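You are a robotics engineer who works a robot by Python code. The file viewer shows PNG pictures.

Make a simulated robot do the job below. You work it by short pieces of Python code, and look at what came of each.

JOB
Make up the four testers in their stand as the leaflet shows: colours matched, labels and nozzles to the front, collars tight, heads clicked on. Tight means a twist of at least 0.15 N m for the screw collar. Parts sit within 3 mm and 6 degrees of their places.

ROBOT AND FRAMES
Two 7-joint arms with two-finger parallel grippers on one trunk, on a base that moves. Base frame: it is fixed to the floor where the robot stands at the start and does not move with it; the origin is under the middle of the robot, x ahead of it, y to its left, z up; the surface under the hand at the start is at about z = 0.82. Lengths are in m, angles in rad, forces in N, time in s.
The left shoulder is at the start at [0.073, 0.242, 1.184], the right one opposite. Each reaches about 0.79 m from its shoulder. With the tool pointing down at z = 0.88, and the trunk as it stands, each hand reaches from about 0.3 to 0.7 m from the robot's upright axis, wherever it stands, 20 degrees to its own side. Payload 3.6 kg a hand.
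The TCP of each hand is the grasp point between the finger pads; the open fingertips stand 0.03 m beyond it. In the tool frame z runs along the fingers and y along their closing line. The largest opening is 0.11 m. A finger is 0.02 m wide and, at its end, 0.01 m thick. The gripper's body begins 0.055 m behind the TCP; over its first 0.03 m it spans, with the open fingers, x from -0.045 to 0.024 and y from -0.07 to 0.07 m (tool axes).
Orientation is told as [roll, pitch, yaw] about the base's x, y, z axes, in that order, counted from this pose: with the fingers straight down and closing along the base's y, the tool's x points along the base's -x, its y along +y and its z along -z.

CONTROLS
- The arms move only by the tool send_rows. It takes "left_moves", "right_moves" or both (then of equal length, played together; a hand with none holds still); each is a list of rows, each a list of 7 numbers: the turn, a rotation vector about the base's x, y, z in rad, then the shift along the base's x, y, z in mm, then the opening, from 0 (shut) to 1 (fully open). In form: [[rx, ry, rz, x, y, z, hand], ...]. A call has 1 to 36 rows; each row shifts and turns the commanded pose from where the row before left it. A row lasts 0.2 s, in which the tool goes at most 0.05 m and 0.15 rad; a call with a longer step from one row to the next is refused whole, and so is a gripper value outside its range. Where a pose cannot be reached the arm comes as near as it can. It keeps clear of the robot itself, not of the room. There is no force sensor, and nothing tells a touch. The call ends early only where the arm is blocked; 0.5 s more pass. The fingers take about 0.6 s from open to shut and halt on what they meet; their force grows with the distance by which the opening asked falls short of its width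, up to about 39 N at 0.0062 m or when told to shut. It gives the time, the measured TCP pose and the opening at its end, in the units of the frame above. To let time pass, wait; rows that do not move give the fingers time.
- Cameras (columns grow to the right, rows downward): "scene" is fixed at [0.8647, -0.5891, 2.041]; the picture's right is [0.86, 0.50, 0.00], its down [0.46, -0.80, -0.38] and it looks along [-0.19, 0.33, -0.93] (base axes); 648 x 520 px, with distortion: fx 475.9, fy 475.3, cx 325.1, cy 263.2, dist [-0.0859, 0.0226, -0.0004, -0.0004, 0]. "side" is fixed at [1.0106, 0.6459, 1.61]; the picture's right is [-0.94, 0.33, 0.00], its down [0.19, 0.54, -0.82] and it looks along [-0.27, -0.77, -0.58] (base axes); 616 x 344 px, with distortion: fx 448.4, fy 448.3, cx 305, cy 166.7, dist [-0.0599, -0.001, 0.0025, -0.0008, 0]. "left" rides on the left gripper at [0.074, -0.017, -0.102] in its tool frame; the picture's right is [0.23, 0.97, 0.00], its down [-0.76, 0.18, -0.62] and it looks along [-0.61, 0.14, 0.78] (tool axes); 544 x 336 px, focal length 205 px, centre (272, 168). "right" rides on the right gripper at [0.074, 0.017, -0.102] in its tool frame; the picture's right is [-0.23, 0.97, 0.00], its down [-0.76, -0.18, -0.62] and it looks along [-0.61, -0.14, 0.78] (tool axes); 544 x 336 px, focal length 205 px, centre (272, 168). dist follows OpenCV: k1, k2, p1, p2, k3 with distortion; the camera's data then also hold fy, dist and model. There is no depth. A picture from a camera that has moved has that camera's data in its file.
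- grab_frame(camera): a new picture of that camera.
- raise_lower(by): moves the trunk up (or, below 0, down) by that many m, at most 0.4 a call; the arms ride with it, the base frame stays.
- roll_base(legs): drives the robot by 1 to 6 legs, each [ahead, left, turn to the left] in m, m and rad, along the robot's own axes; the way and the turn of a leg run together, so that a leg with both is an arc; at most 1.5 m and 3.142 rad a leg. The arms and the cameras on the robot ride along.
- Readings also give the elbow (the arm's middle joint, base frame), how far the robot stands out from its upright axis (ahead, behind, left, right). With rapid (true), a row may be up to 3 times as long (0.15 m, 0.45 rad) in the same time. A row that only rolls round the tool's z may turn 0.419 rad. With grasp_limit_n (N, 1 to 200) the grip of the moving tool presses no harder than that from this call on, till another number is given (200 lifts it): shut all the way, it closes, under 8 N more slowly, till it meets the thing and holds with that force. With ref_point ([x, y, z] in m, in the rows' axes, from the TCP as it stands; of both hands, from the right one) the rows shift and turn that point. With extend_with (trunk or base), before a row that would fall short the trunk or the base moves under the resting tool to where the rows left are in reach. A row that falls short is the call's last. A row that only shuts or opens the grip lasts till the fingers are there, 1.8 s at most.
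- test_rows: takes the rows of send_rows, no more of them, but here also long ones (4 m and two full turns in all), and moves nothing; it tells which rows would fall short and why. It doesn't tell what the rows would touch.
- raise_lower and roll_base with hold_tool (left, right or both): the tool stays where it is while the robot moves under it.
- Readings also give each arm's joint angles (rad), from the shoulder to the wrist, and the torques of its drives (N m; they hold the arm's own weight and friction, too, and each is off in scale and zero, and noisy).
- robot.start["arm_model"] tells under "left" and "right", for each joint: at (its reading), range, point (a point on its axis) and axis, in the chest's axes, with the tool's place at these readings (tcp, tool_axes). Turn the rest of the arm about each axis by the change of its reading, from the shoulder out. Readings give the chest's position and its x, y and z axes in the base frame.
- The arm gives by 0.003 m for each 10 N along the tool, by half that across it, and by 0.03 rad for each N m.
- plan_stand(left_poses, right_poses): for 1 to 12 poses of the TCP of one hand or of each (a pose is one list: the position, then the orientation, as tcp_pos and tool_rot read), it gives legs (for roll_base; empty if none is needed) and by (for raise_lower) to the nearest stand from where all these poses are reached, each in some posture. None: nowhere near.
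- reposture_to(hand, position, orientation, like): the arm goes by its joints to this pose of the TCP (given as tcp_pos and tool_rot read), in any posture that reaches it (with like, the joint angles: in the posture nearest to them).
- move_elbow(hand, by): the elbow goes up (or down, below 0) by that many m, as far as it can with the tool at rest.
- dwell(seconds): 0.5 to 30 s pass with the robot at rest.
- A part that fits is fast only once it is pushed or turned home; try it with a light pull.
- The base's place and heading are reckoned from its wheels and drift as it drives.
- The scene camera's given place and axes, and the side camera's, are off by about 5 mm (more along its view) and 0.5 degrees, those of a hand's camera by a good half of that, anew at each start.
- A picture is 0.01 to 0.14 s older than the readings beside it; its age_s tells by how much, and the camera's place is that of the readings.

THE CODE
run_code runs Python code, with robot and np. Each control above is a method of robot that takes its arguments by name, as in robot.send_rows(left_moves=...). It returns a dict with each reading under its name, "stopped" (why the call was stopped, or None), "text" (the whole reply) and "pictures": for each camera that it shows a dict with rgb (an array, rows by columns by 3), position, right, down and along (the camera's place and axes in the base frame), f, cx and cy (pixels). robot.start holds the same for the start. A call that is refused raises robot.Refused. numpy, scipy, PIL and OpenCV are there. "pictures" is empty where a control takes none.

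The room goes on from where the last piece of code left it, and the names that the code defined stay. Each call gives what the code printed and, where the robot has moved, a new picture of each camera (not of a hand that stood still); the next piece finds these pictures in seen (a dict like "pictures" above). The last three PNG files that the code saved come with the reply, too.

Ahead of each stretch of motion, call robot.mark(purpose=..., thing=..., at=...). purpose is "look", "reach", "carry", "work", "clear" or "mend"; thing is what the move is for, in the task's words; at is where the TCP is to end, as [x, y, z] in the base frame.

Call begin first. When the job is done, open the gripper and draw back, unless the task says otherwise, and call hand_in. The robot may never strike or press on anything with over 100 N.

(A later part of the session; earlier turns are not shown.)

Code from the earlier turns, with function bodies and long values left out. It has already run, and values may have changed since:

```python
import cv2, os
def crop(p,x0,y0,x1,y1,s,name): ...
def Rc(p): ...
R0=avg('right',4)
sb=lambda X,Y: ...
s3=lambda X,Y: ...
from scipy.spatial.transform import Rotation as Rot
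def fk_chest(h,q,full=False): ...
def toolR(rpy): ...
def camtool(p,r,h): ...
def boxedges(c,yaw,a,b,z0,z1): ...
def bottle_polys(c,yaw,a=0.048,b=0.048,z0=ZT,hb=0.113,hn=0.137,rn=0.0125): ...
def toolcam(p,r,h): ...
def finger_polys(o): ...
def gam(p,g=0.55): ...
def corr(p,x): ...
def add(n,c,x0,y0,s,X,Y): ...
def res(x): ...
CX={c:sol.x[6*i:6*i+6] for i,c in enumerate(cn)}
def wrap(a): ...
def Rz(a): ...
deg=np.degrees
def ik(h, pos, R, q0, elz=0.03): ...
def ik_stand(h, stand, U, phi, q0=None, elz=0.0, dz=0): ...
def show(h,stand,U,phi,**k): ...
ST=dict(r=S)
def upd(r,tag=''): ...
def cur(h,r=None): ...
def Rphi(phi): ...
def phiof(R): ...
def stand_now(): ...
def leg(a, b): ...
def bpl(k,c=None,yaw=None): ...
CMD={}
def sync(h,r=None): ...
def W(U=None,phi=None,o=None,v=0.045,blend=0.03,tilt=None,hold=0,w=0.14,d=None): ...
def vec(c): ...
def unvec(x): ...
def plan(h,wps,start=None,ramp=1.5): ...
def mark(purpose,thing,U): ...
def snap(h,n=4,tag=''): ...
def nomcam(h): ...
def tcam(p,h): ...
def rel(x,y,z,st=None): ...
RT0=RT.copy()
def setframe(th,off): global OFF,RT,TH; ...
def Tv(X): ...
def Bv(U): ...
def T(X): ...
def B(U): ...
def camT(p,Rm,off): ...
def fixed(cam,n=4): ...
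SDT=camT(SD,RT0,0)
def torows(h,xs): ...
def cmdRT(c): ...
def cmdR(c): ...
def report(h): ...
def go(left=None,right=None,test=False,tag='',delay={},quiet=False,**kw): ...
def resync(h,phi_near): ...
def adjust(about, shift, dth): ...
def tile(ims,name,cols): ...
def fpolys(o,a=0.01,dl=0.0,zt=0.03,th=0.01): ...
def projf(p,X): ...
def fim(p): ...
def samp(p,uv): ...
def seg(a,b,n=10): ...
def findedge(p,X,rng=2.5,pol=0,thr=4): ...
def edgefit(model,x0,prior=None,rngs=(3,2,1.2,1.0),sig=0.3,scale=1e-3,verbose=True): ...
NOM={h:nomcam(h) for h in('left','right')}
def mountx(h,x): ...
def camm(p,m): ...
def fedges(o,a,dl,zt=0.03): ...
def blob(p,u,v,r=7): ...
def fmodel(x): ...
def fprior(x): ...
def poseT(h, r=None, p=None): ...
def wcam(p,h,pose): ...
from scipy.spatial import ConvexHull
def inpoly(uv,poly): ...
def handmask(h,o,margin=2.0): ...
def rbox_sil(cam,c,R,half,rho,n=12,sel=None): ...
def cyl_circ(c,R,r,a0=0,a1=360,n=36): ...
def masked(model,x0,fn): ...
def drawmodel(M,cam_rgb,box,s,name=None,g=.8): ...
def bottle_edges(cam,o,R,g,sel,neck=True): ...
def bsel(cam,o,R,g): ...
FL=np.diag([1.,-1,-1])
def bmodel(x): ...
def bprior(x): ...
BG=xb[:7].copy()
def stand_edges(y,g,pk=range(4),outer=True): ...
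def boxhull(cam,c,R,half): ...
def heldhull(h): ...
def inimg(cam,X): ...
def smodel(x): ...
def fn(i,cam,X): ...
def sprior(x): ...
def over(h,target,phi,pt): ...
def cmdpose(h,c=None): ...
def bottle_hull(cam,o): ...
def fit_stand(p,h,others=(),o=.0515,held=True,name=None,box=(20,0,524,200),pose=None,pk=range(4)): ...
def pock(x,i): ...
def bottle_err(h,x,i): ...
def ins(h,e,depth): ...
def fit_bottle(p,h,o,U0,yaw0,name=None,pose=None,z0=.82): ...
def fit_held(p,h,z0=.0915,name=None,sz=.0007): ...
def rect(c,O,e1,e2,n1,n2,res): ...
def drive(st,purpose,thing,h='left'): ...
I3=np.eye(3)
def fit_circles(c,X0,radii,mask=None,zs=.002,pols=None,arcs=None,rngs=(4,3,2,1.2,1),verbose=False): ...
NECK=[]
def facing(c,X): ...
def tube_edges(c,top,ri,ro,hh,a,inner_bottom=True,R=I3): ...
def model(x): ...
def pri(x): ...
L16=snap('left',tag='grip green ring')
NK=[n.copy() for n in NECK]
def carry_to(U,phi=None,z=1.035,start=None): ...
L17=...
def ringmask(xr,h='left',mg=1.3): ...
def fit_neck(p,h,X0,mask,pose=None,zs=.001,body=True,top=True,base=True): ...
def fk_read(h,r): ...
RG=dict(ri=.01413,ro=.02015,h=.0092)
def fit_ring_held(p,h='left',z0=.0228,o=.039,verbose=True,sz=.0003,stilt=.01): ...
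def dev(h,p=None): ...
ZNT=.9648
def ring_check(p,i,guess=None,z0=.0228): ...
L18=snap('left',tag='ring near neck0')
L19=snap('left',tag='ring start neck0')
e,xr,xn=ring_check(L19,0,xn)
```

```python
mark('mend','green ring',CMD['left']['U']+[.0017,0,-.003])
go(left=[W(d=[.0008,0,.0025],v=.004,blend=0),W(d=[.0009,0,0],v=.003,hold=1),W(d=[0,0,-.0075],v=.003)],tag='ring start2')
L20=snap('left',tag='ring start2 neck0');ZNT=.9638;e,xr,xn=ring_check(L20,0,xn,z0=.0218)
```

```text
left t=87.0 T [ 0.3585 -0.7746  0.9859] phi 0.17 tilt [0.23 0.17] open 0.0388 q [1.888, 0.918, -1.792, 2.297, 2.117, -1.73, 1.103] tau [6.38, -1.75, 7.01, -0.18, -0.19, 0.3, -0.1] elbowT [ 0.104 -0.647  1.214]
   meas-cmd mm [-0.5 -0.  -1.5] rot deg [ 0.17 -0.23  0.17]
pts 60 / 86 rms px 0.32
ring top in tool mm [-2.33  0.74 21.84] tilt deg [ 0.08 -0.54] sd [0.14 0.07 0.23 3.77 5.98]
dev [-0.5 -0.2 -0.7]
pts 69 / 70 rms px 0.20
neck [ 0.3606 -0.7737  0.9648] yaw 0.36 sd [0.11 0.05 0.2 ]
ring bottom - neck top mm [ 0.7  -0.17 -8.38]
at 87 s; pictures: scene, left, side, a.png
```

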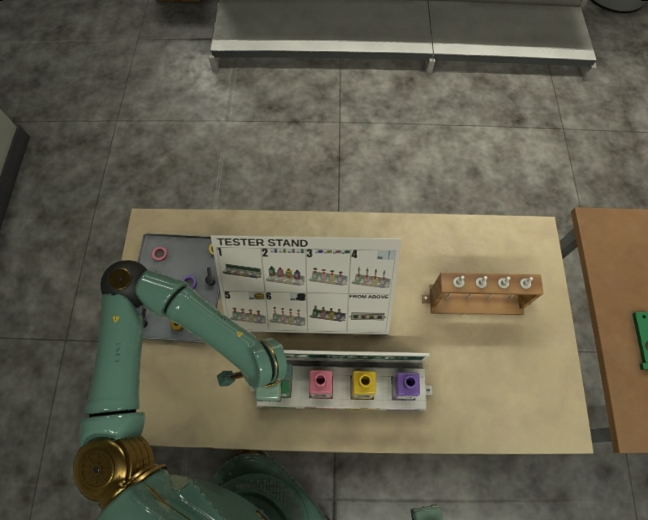

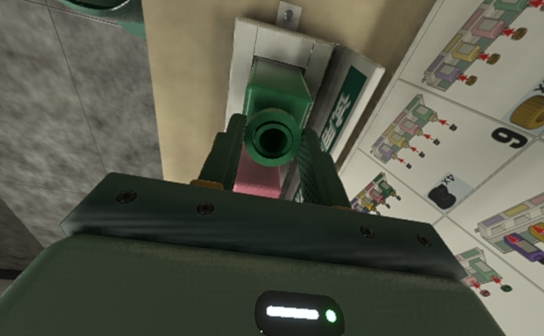

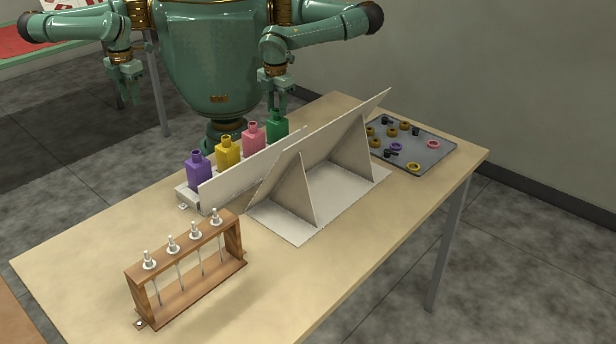

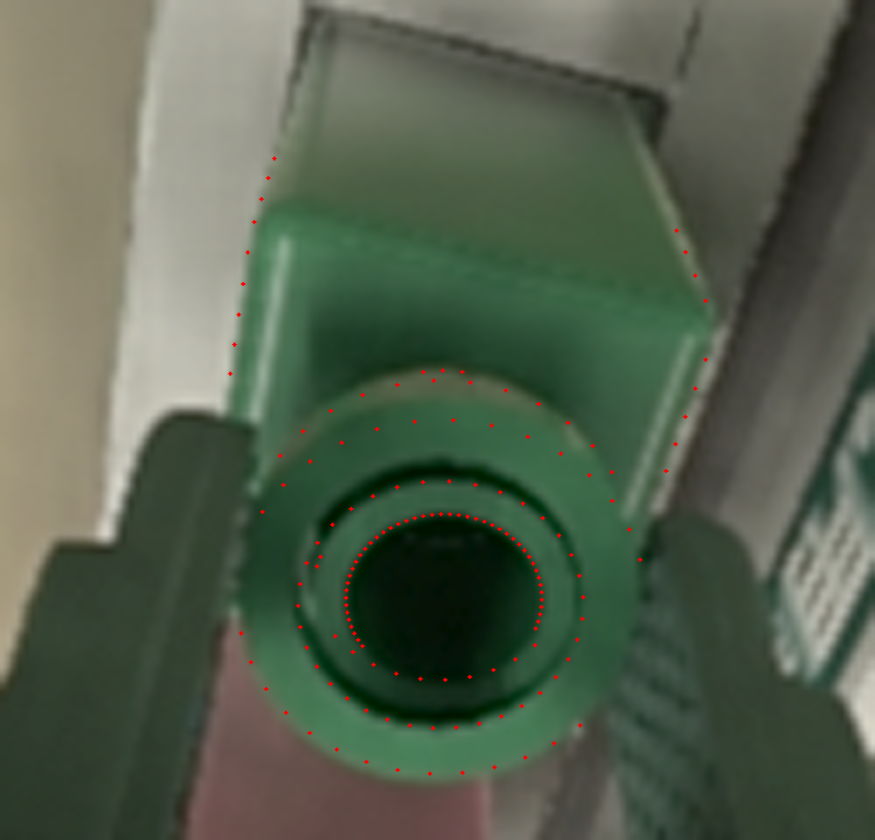

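```python
c=tcam(L20,'left');hm_=handmask('left',.0415,margin=1.0)
Rf=lambda x:Rot.from_rotvec([x[3],x[4],0]).as_matrix()@FL
model=lambda x:[(c,e) for e in tube_edges(c,x[:3],RG['ri'],RG['ro'],RG['h'],10,False,Rf(x))]
x0=np.array([-.0005,0,.0218,0,-.2]);m=masked(model,x0,lambda i,cam,X:hm_(projf(cam,X)))
x,s=edgefit(m,x0,lambda x:np.r_[(x[2]-.0218)/.001],rngs=(1.5,1,1));print(x[:3]*1000,deg(x[3:]))
tile([cv2.resize(gam(L20,.55)['rgb'][95:175,230:315],None,fx=8,fy=8,interpolation=cv2.INTER_CUBIC),drawmodel(m(x),L20['rgb'],(230,95,315,175),8,g=.55)],'a.png',2)
crop(fixed('side',6),255,85,300,140,14,'b.png')
```

```text
pts 69 / 77 rms px 0.23
[-1.3282  0.3503 22.1755] [-0.497  -9.6679]
at 87 s; pictures: a.png, b.png
```

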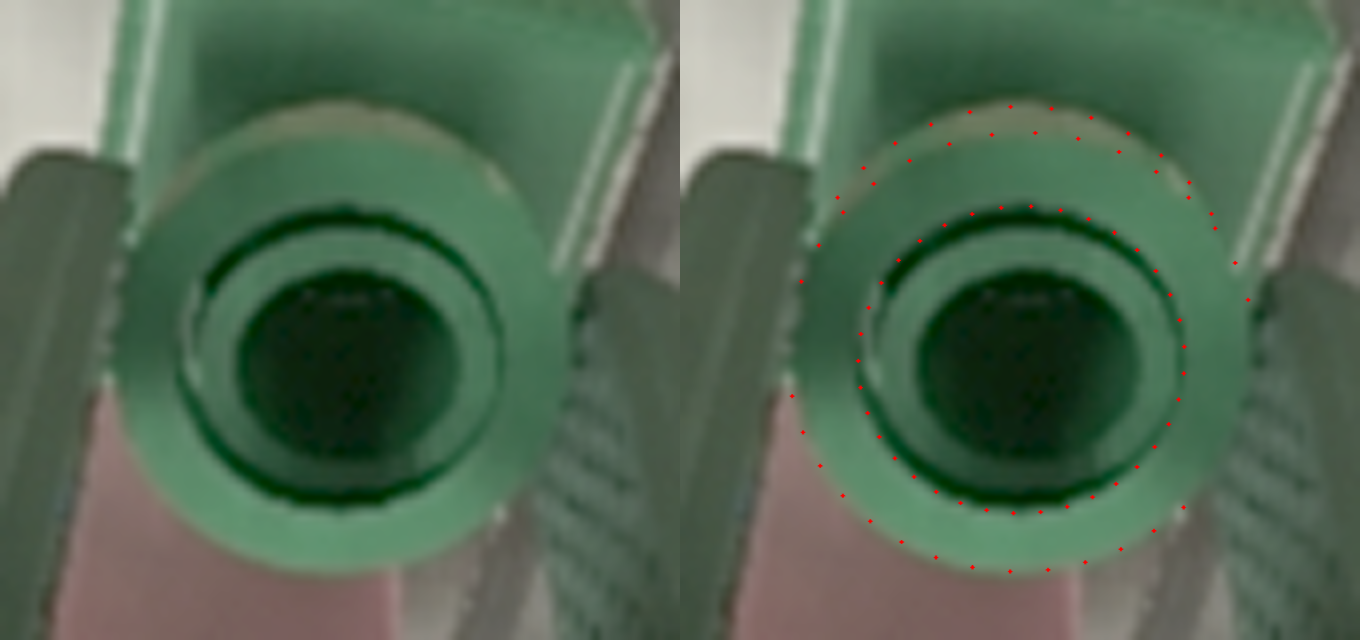

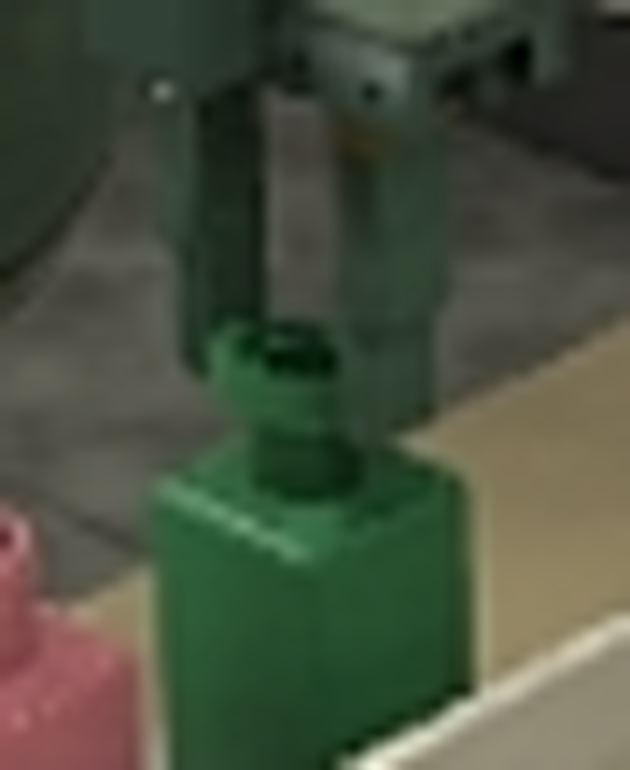

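```python
mark('carry','green ring',CMD['left']['U']-[0,0,.017])
go(left=[W(d=[0,0,-.017],v=.006,blend=-1)],tag='ring down')
L21=snap('left',tag='ring down neck0',n=2)
dv=dev('left',L21);print(dv*1000)
if dv[2]<.003:
    go(left=[W(o=.054,hold=1)],tag='ring release',quiet=True)
L22=snap('left',tag='ring released neck0')
tile([cv2.resize(gam(p,.6)['rgb'][75:185,225:320],None,fx=7,fy=7,interpolation=cv2.INTER_CUBIC) for p in(L21,L22)],'a.png',2)
```

```text
left t=88.3 T [ 0.3578 -0.7737  0.97  ] phi 0.29 tilt [0.23 0.17] open 0.0388 q [1.843, 0.92, -1.805, 2.292, 2.054, -1.705, 1.093] tau [5.34, -2.38, 5.21, -0.4, -0.18, 0.23, -0.13] elbowT [ 0.102 -0.646  1.203]
   meas-cmd mm [-1.2  1.  -0.4] rot deg [ 0.17 -0.23  0.29]
[-1.4706  0.494  -0.1292]
at 89 s; pictures: scene, left, side, a.png
```

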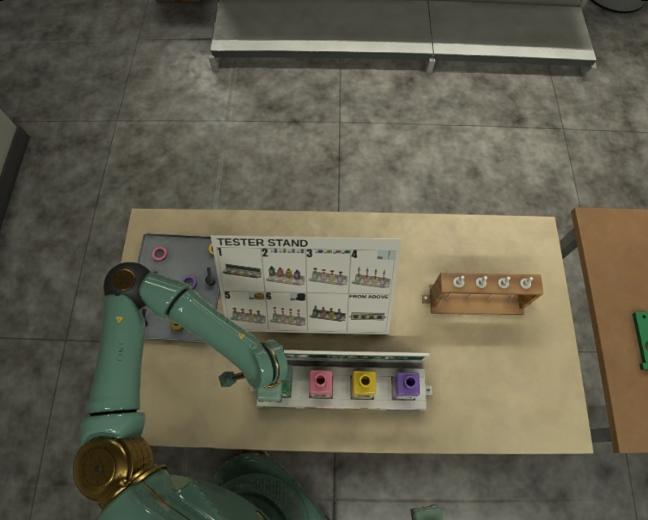

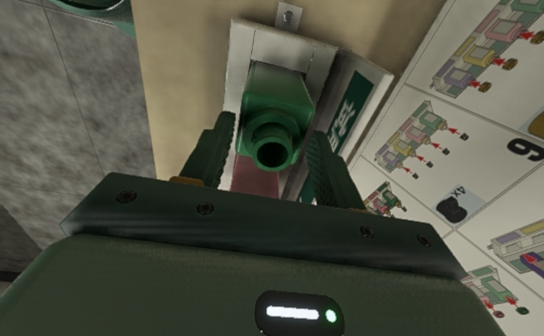

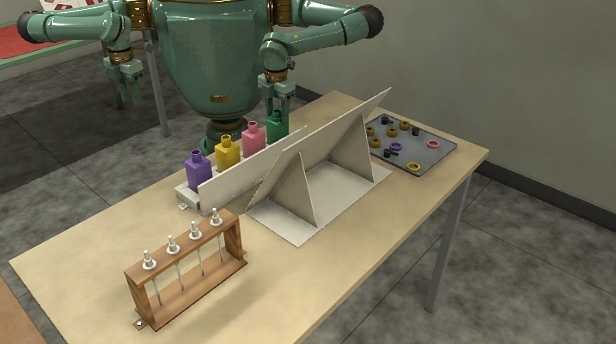

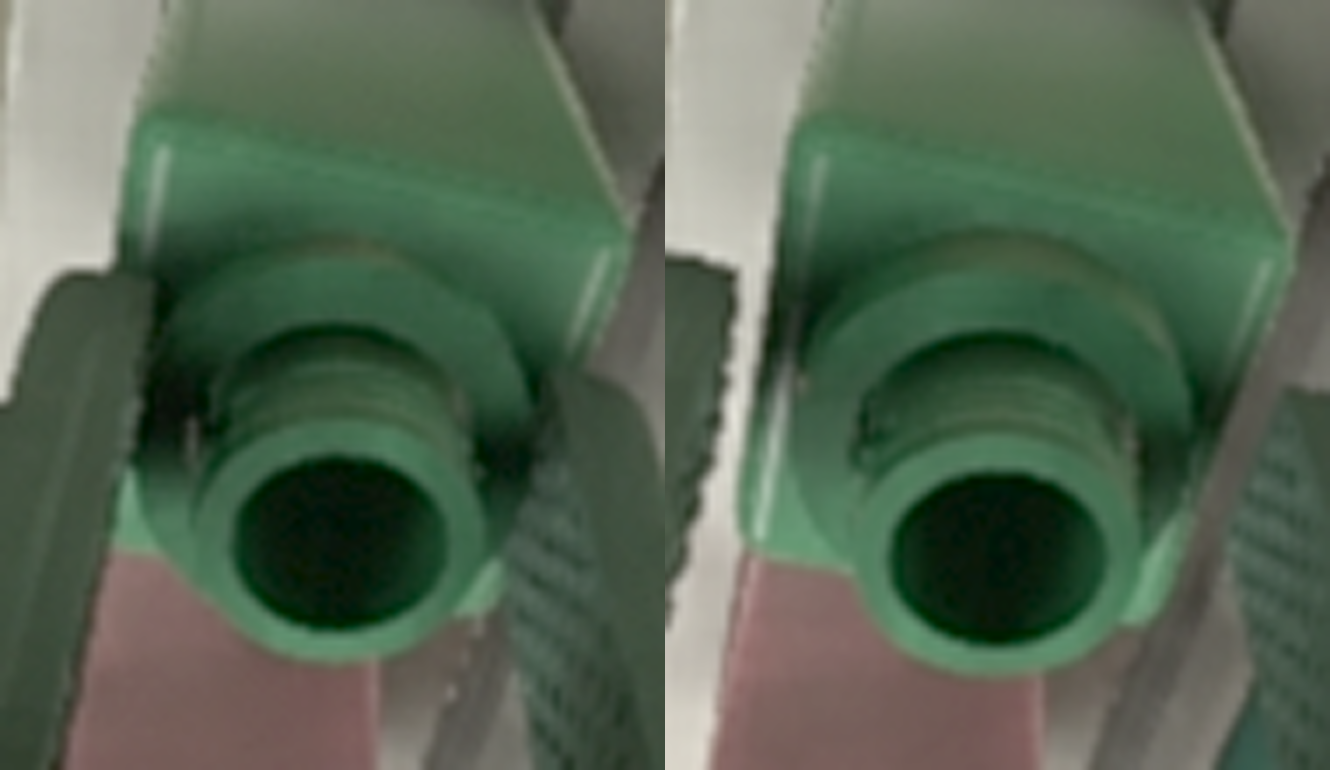

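```python
def to_tray(U,phi=0,o=.054,up=.06):
    s=CMD['left']['U'];z=max(1.03,s[2]+up)
    return [W([s[0],s[1],z],blend=.025),W([.28,-.69,z],None,o,blend=.05),W([min(U[0]+.03,.11),min(-.62,U[1]-.03),1.0],phi,blend=.07),W([U[0],U[1],.905],phi,blend=.025),W(U,v=.014,blend=-1)]
Ug=np.array([.0035,-.4218,.8545])
wl=to_tray(Ug)
if go(left=wl,test=True):
    mark('reach','pink ring',Ug);go(left=wl+[W(o=0)],tag='grip pink ring')
    L23=snap('left',tag='grip pink ring');xr,M=fit_ring_held(L23,z0=.0218,sz=.002,stilt=.004);drawmodel(M,L23['rgb'],(210,85,335,185),7,'a.png',g=.7);print(dev('left',L23)*1000)
```

```text
19 rows; every row is in reach
left t=94.0 T [ 0.0036 -0.4207  0.8531] phi 0.17 tilt [0.11 0.29] open 0.0391 q [1.71, 1.342, -2.19, 0.897, 2.349, -1.281, -0.988] tau [4.48, -1.97, 4.43, -2.95, -0.18, 0.27, -0.05] elbowT [-0.031 -0.68   1.166]
   meas-cmd mm [ 0.1  1.1 -1.4] rot deg [ 0.29 -0.11  0.17]
pts 82 / 86 rms px 0.19
ring top in tool mm [ 0.36  0.28 22.92] tilt deg [0.09 0.24] sd [0.12 0.05 0.24 3.47 3.33]
[ 0.0253  0.482  -1.2827]
at 94 s; pictures: scene, left, side, a.png
```

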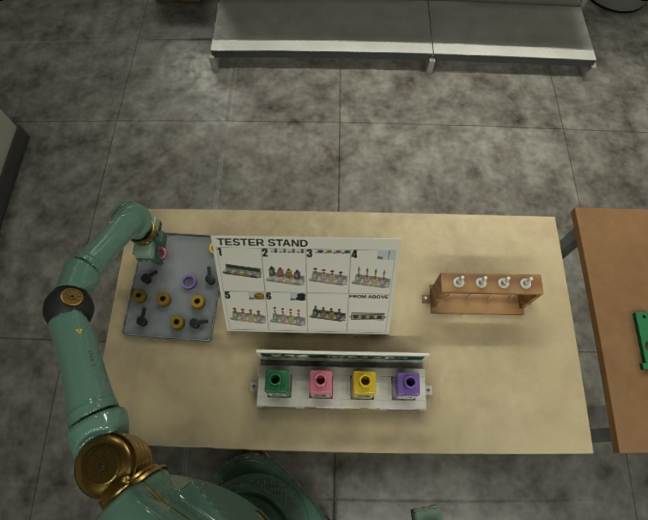

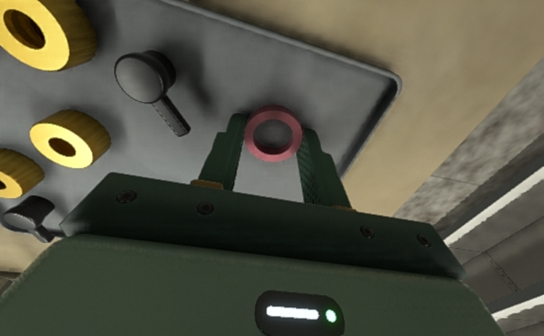

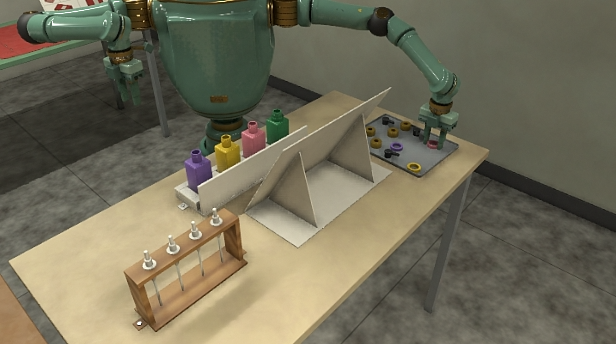

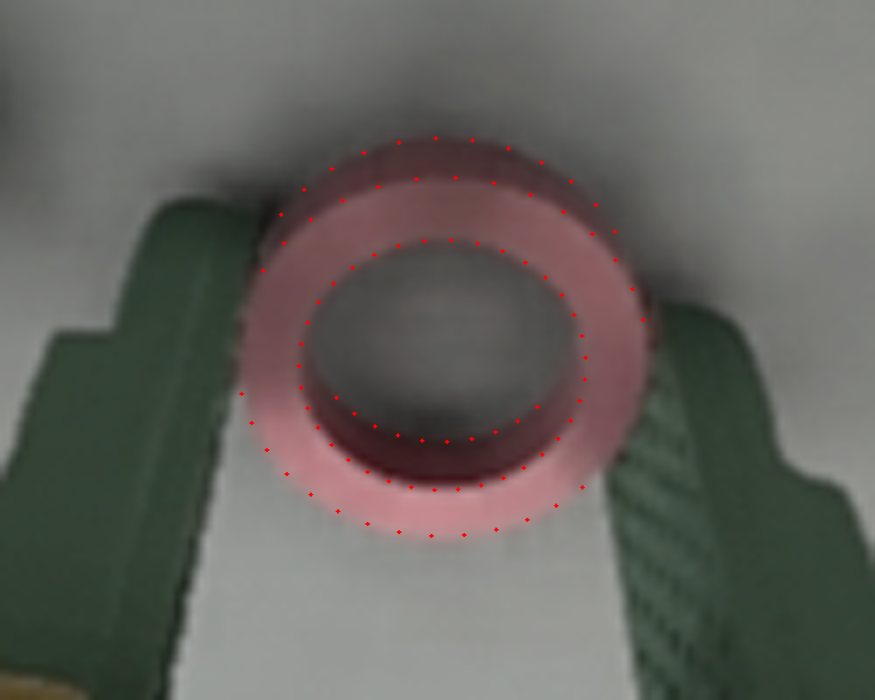

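```python
RG=dict(ri=.01398,ro=.01993,h=.0091)
xr,M=fit_ring_held(L23,z0=.0213,sz=.0005,stilt=.004)
def carry_to(U,phi=None,z=1.035,start=None):
    s=CMD['left']['U'] if start is None else start
    return [W([s[0],s[1],.90],blend=.025),W([min(s[0]+.03,.11),min(-.63,s[1]-.03),1.0],blend=.07),W([.28,-.69,z],phi,blend=.05),W([U[0],U[1],z],blend=.012),W(U,v=.008,hold=1)]
Uh=over('left',np.r_[NK[1][:2],ZNT+.008],0,xr[:3]+[0,0,RG['h']]);print(Uh)
wl=carry_to(Uh)
if go(left=wl,test=True):
    mark('carry','pink ring',Uh-[0,0,.034]);go(left=wl,tag='hover neck1')
    L24=snap('left',tag='ring over neck1');e,xr,xn=ring_check(L24,1,z0=xr[2])
```

```text
pts 84 / 88 rms px 0.19
ring top in tool mm [ 1.13  0.11 21.57] tilt deg [0.09 0.25] sd [0.11 0.05 0.21 3.46 3.25]
[ 0.4629 -0.7753  1.0025]
23 rows; every row is in reach
left t=98.7 T [ 0.4636 -0.7741  1.0004] phi 0.11 tilt [0.4  0.29] open 0.0391 q [1.799, 0.607, -1.651, 1.937, 2.189, -1.829, 1.107] tau [8.78, -1.6, 8.25, -0.27, -0.22, 0.23, -0.1] elbowT [ 0.199 -0.654  1.206]
   meas-cmd mm [ 0.7  1.2 -2.1] rot deg [ 0.29 -0.4   0.11]
pts 77 / 88 rms px 0.21
ring top in tool mm [ 0.92  0.07 21.43] tilt deg [0.02 0.52] sd [0.11 0.05 0.21 3.53 4.44]
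dev [ 0.5  1.4 -1.8]
pts 54 / 111 rms px 0.34
neck [ 0.462  -0.7746  0.9655] yaw -0.12 sd [0.15 0.08 0.22]
ring bottom - neck top mm [-0.01 -0.68  6.44]
at 99 s; pictures: scene, left, side, a.png
```

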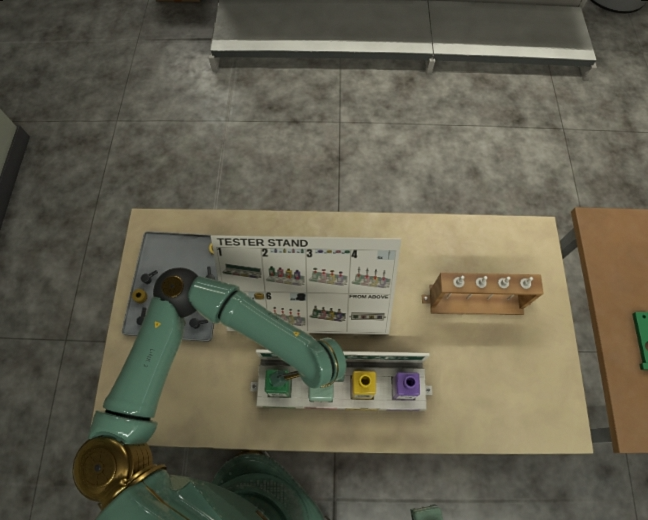

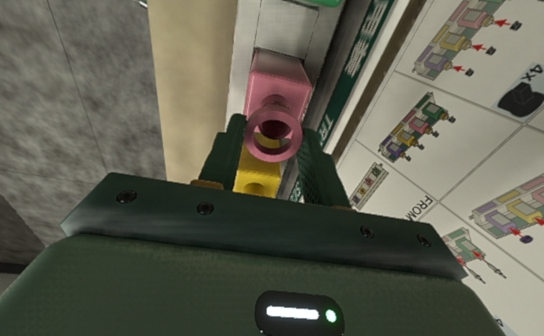

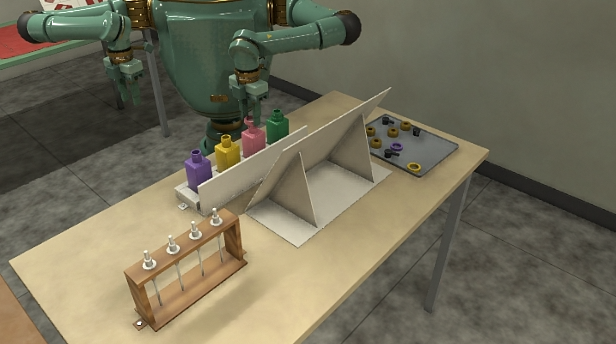

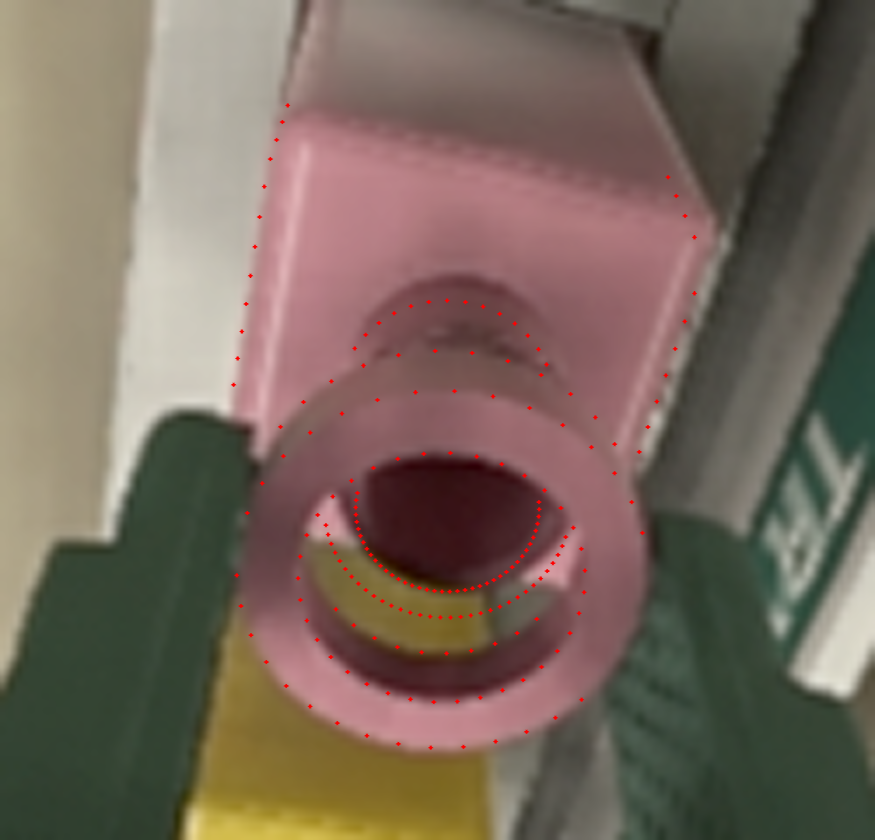

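```python
def energy(M):
    tot=0;n=0
    for m in M:
        uv=projf(m[0],m[1]);t=np.gradient(uv,axis=0);t/=np.linalg.norm(t,axis=1)[:,None]+1e-12;nr=np.c_[-t[:,1],t[:,0]]
        g=np.linalg.norm(samp(m[0],uv+.7*nr)-samp(m[0],uv-.7*nr),axis=1);tot+=np.sqrt(g).sum();n+=len(g)
    return tot/max(n,1)
def coarse(model,x0,fn,rng=.005,step=.0005,idx=(0,1)):
    best=(-1,x0)
    for cu in np.arange(-rng*2/3,rng,rng*2/3):
        xc=np.array(x0,float);xc[idx[0]]+=cu;m=masked(model,xc,fn)
        for a in np.arange(-rng/3,rng/3+1e-9,step):
            for b in np.arange(-rng,rng+1e-9,step):
                x=xc.copy();x[idx[0]]+=a;x[idx[1]]+=b;e=energy(m(x))
                if e>best[0]: best=(e,x)
    return best[1]
def fit_neck(p,h,X0,mask,pose=None,zs=.001,body=True,top=True,base=True,search=.0045):
    c=wcam(p,h,pose or cmdpose(h));x0=np.r_[X0,0.];a=facing(c,np.array(X0));H=BG[4]
    sel=bsel(c,x0[:3]-[0,0,H],I3,BG)
    def model(x):
        o=x[:3]-[0,0,H];E=[]
        if top: E+=[cyl_circ(x[:3],I3,BG[5],0,355,48),cyl_circ(x[:3],I3,BG[6],0,355,48)]
        if base: E+=[cyl_circ(o+[0,0,BG[2]],I3,BG[6],a-65,a+65,15)]
        if body: E+=rbox_sil(c,o+[0,0,BG[2]/2],Rz(x[3]),[BG[0]/2,BG[1]/2,BG[2]/2],BG[3],sel=sel)
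        return [(c,e) for e in E]
    uvn=projf(c,np.vstack([cyl_circ(x0[:3],I3,.0135),cyl_circ(x0[:3]-[0,0,.027],I3,.0135)]));nh=uvn[ConvexHull(uvn).vertices]
    def fn(i,cam,X):
        uv=projf(cam,X);k=mask(uv)&inimg(cam,X)
        if len(X)==12: k&=(X[:,2]>.90)&(inpoly(uv,nh)<-2)
        return k
    x=coarse(model,x0,fn,search) if search else x0
    m=masked(model,x,fn)
    x,s=edgefit(m,x,lambda x:np.r_[(x[2]-X0[2])/zs,x[3]/.02],rngs=(1.5,1.2,1))
    print('neck',x[:3],'yaw %.2f'%deg(x[3]),'sd',np.round(s[:3]*1000,2));return x,m(x)
def ring_check(p,i,guess=None,z0=.0215,zs=.0006):
    xr,M1=fit_ring_held(p,z0=z0);hm_=handmask('left',.039);rm=ringmask(xr);dv=dev('left',p);print('dev',np.round(dv*1000,1))
    X0=np.r_[NK[i][:2],ZNT]-dv*[.8,.8,1] if guess is None else np.r_[guess[:2],ZNT-dv[2]]
    xn,M2=fit_neck(p,'left',X0,lambda uv:hm_(uv)&rm(uv),zs=zs);print('prior z',X0[2])
    t,R=cmdpose('left');rb=t+R@(xr[:3]+[0,0,RG['h']]);e=rb-xn[:3];print('ring bottom - neck top mm',np.round(e*1000,2))
    drawmodel(M1+M2,p['rgb'],(210,55,335,175),6,'a.png',g=.7);return e,xr,xn
e,xr,xn=ring_check(L24,1,z0=.0215)
```

```text
pts 77 / 88 rms px 0.21
ring top in tool mm [ 0.94  0.06 21.39] tilt deg [0.02 0.55] sd [0.11 0.05 0.21 3.53 4.44]
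dev [ 0.5  1.4 -1.8]
pts 65 / 82 rms px 0.26
neck [ 0.4585 -0.7742  0.9662] yaw 0.84 sd [0.13 0.07 0.26]
prior z 0.9655909797047333
ring bottom - neck top mm [ 3.47 -1.07  5.8 ]
at 99 s; pictures: a.png
```

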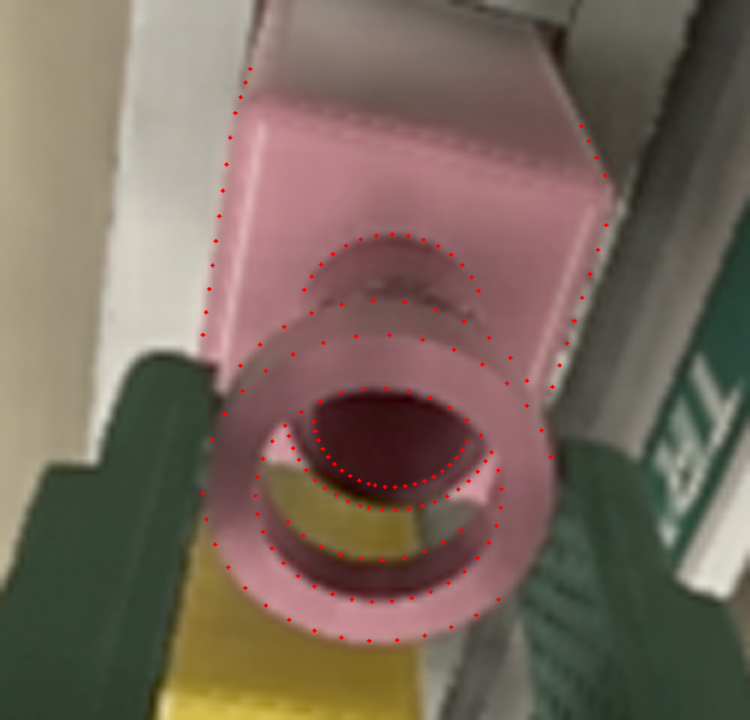

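```python
go(left=[W(d=[-.0032,.0012,-.0036],v=.004,hold=1)],tag='ring near')
L25=snap('left',tag='ring near neck1');e,xr,xn=ring_check(L25,1,xn,z0=.0215)
```

```text
left t=99.6 T [ 0.4591 -0.7728  0.9979] phi 0.11 tilt [0.4  0.29] open 0.0391 q [1.792, 0.621, -1.653, 1.951, 2.18, -1.826, 1.107] tau [9.08, -2.0, 8.14, -0.78, -0.09, 0.14, -0.12] elbowT [ 0.194 -0.654  1.202]
   meas-cmd mm [-0.5  1.3 -1. ] rot deg [ 0.29 -0.4   0.11]
pts 80 / 88 rms px 0.23
ring top in tool mm [ 0.92  0.16 21.47] tilt deg [0.07 0.52] sd [0.11 0.05 0.21 3.57 4.54]
dev [-0.9  1.  -0.6]
pts 72 / 91 rms px 0.20
neck [ 0.4595 -0.7736  0.9648] yaw 1.02 sd [0.14 0.05 0.25]
prior z 0.9644452639453275
ring bottom - neck top mm [-0.79 -0.41  3.45]
at 100 s; pictures: scene, left, side, a.png
```

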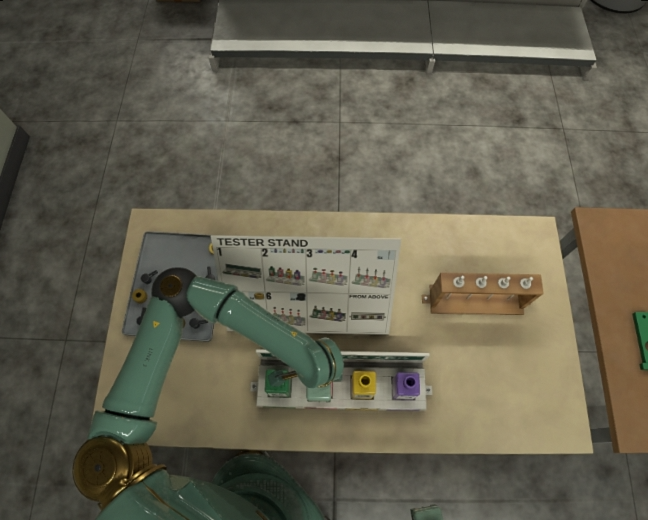

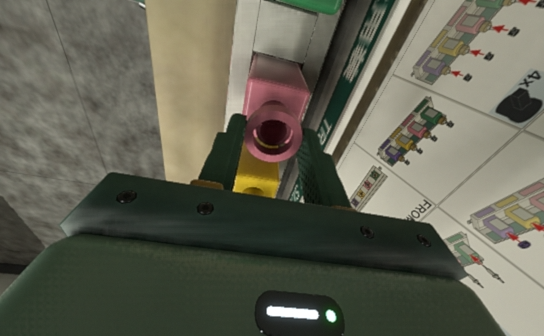

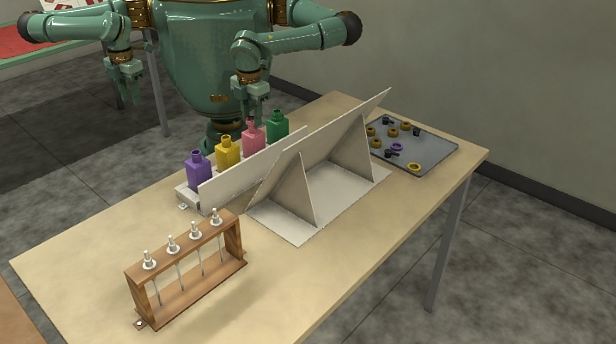

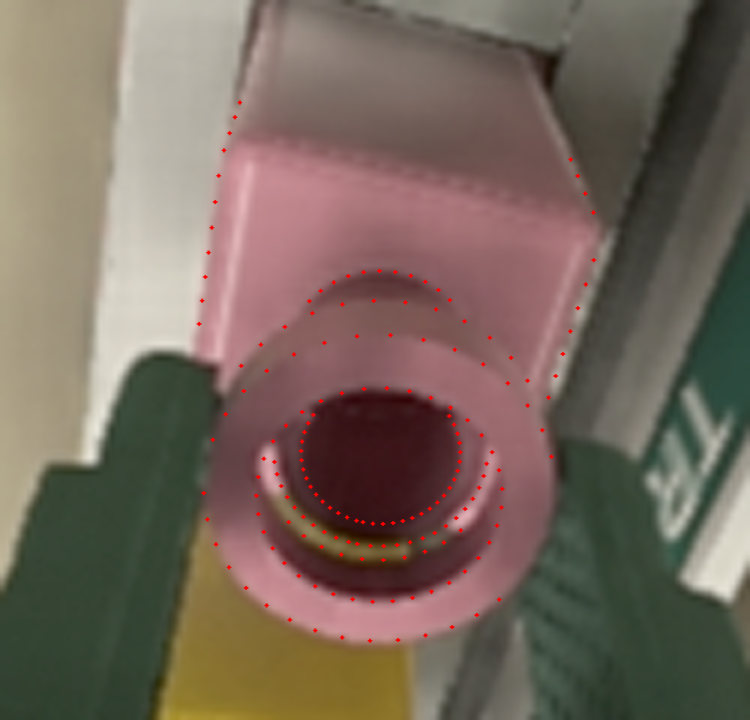

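```python
def ring_down(e,i,xr):
    go(left=[W(d=[-e[0],-e[1],-.001],v=.003,blend=0),W(d=[0,0,-e[2]-.004],v=.003)],tag='ring start')
    p=snap('left',tag='ring start %d'%i,n=2);dv=dev('left',p);x2,_=fit_ring_held(p,z0=xr[2],stilt=.05);print('dev',dv*1000)
    ims=[p]
    if dv[2]<.0012 and abs(x2[4]-xr[4])<.06:
        go(left=[W(d=[0,0,-.0205],v=.007,blend=-1),W(o=.054,hold=1)],tag='ring down');ims.append(snap('left',tag='ring released %d'%i))
    tile([cv2.resize(gam(p,.6)['rgb'][75:185,225:320],None,fx=6,fy=6,interpolation=cv2.INTER_CUBIC) for p in ims],'a.png',2)
ring_down(e,1,xr)
```

```text
left t=101.1 T [ 0.4587 -0.7726  0.9894] phi 0.11 tilt [0.4  0.29] open 0.0391 q [1.772, 0.621, -1.658, 1.95, 2.152, -1.813, 1.1] tau [8.58, -1.1, 8.15, -0.08, -0.2, 0.28, -0.16] elbowT [ 0.193 -0.654  1.201]
   meas-cmd mm [-1.8  1.2 -1. ] rot deg [ 0.29 -0.4   0.11]
pts 79 / 88 rms px 0.21
ring top in tool mm [ 1.06  0.07 21.39] tilt deg [-0.09  0.08] sd [0.1  0.05 0.2  3.65 5.53]
dev [-1.3328  0.9264 -0.812 ]
left t=102.5 T [ 0.4594 -0.7728  0.9695] phi 0.11 tilt [0.29 0.29] open 0.0541 q [1.726, 0.618, -1.667, 1.944, 2.093, -1.787, 1.089] tau [9.18, -1.18, 8.19, 0.05, -0.14, 0.19, -0.08] elbowT [ 0.195 -0.655  1.186]
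   meas-cmd mm [-1.1  1.  -0.4] rot deg [ 0.29 -0.29  0.11]
at 103 s; pictures: scene, left, side, a.png
```

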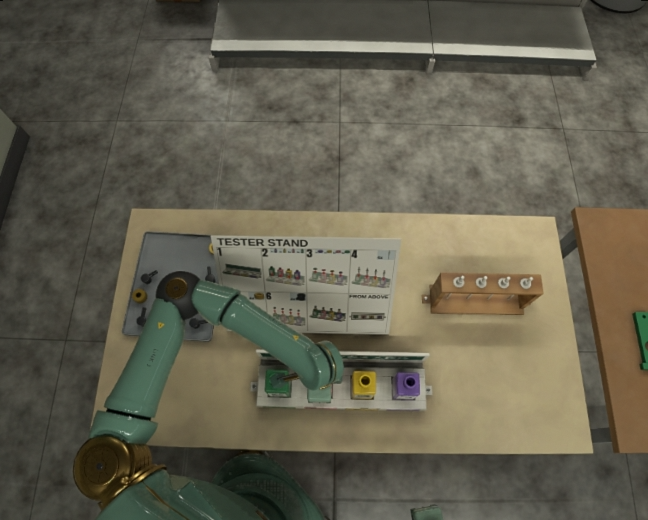

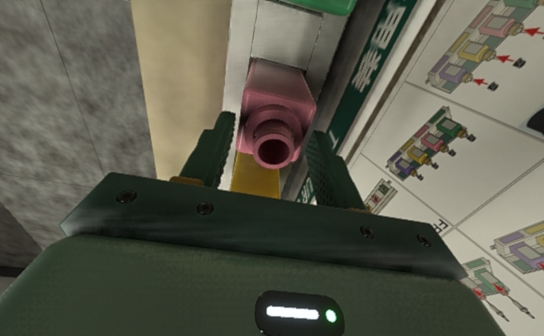

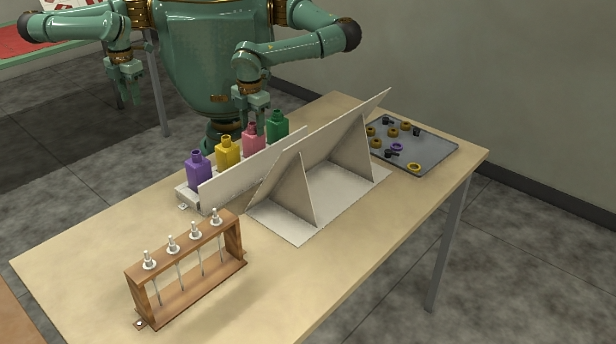

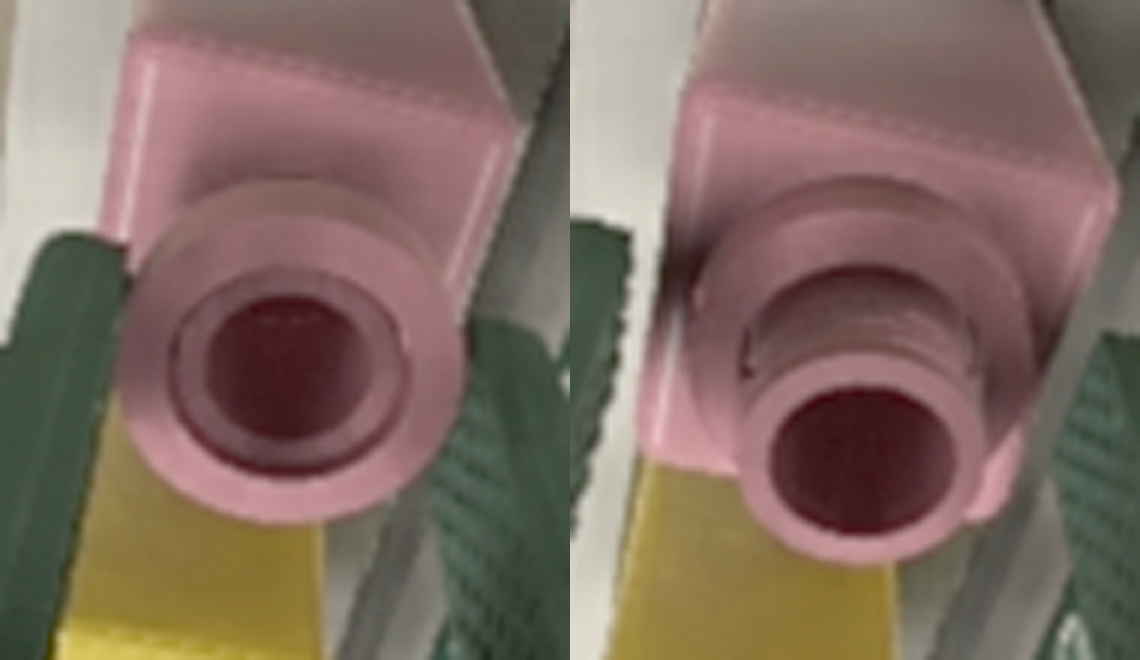

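```python
cR0=camT(corr(R0,CX['R']),RT0,0)
def topview(c,z,u0=-.08,w1=-.35,n1=700,n2=800,res=.0004,marks=()):
    im=rect(gam(c,.7),np.array([u0,w1,z]),np.array([1.,0,0]),np.array([0,-1.,0]),n1,n2,res).copy()
    for u in np.arange(-.05,.25,.05): cv2.line(im,(int((u-u0)/res),0),(int((u-u0)/res),n2),(255,255,255),1)
    for w in np.arange(-.35,-.7,-.05): cv2.line(im,(0,int((w1-w)/res)),(n1,int((w1-w)/res)),(255,255,255),1)
    return im
tile([topview(cR0,.828,u0=.06,n1=750,n2=1050,res=.0002,w1=-.35),topview(SDT,.828,u0=.06,n1=750,n2=1050,res=.0002,w1=-.35)],'a.png',2)
```

```text
at 103 s; pictures: a.png
```

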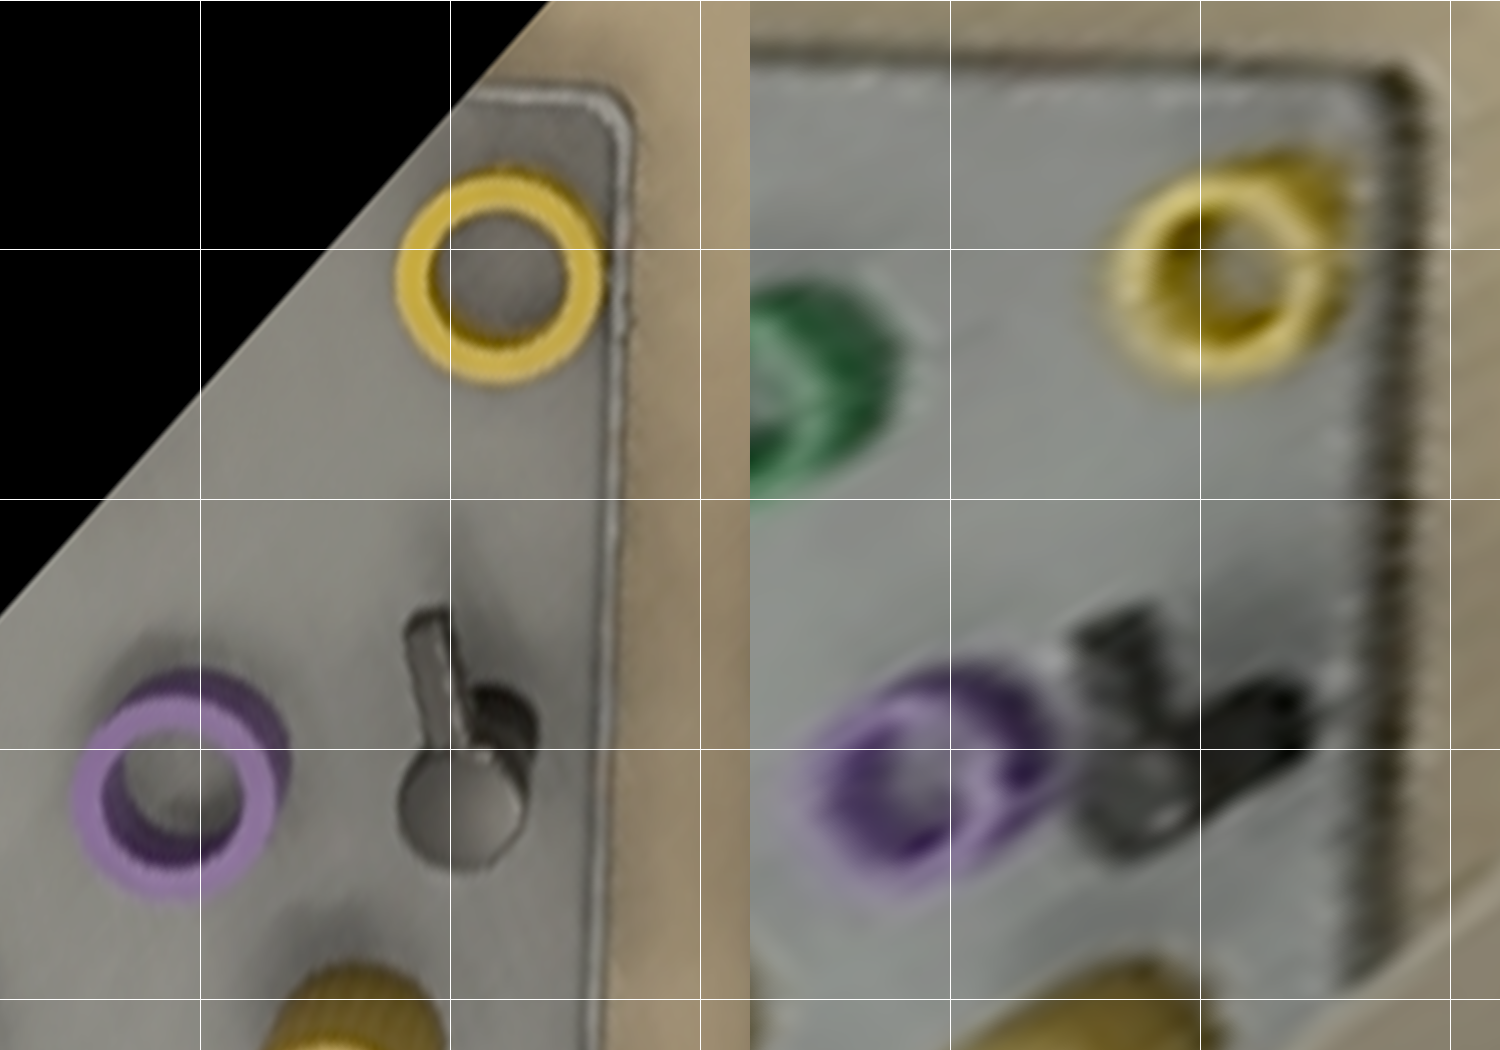

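```python
def to_tray(U,phi=0,o=.054,up=.06):
    s=CMD['left']['U'];z=max(1.03,s[2]+up)
    return [W([s[0],s[1],z],blend=.025),W([.28,-.69,z],None,o,blend=.05),W([min(U[0]+.03,.10),min(-.62,U[1]-.03),1.0],phi,blend=.07),W([U[0],U[1],.905],phi,blend=.025),W(U,v=.014,blend=-1)]
Ug=np.array([.0968,-.5062,.8547])
wl=to_tray(Ug)
if go(left=wl,test=True):
    mark('reach','purple ring',Ug);go(left=wl+[W(o=0)],tag='grip purple ring')
    L26=snap('left',tag='grip purple ring');xr,M=fit_ring_held(L26,z0=.0215,sz=.0007,stilt=.004);drawmodel(M,L26['rgb'],(210,85,335,185),5,'b.png',g=.7);print(dev('left',L26)*1000)
    if .037<ST['r']['left_opening']<.041 and abs(xr[0])<.005:
        NK[3]=NECK[3]+[-.0015,.0007,0]
        Uh=over('left',np.r_[NK[3][:2],ZNT+.0075],0,xr[:3]+[0,0,RG['h']]);wl=carry_to(Uh)
        if go(left=wl+[W(d=[0,0,-.03])],test=True):
            mark('carry','purple ring',Uh-[0,0,.033]);go(left=wl,tag='hover neck3')
            L27=snap('left',tag='ring over neck3');e,xr,xn=ring_check(L27,3,z0=xr[2])
```

```text
18 rows; every row is in reach
left t=107.4 T [ 0.0945 -0.5058  0.854 ] phi 0.11 tilt [0.29 0.17] open 0.0392 q [1.569, 1.504, -1.876, 1.525, 1.95, -1.311, -0.408] tau [3.73, 0.35, 7.41, -1.07, -0.11, 0.15, -0.1] elbowT [-0.07  -0.711  1.171]
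   meas-cmd mm [-2.3  0.4 -0.7] rot deg [ 0.17 -0.29  0.11]
pts 82 / 88 rms px 0.16
ring top in tool mm [-0.46  0.16 22.1 ] tilt deg [0.14 0.22] sd [0.11 0.05 0.21 3.48 3.25]
[-2.0706  0.5096 -0.6468]
26 rows; every row is in reach
left t=112.3 T [ 0.6583 -0.7755  1.0032] phi 0.11 tilt [0.17 0.17] open 0.0392 q [1.696, -0.059, -1.515, 0.862, 2.152, -1.951, 0.761] tau [11.8, -1.37, 5.87, 0.59, -0.18, 0.25, -0.15] elbowT [ 0.37  -0.77   1.184]
   meas-cmd mm [-1.4 -0.2  0.7] rot deg [ 0.17 -0.17  0.11]
pts 78 / 88 rms px 0.22
ring top in tool mm [-0.85  0.28 22.31] tilt deg [0.07 0.41] sd [0.12 0.05 0.22 3.53 4.6 ]
dev [-0.6 -0.3 -0.7]
pts 73 / 83 rms px 0.31
neck [ 0.6588 -0.7734  0.9645] yaw -0.04 sd [0.14 0.07 0.27]
prior z 0.9645158276026111
ring bottom - neck top mm [ 1.73 -1.62  6.6 ]
at 112 s; pictures: scene, left, side, b.png, a.png
```

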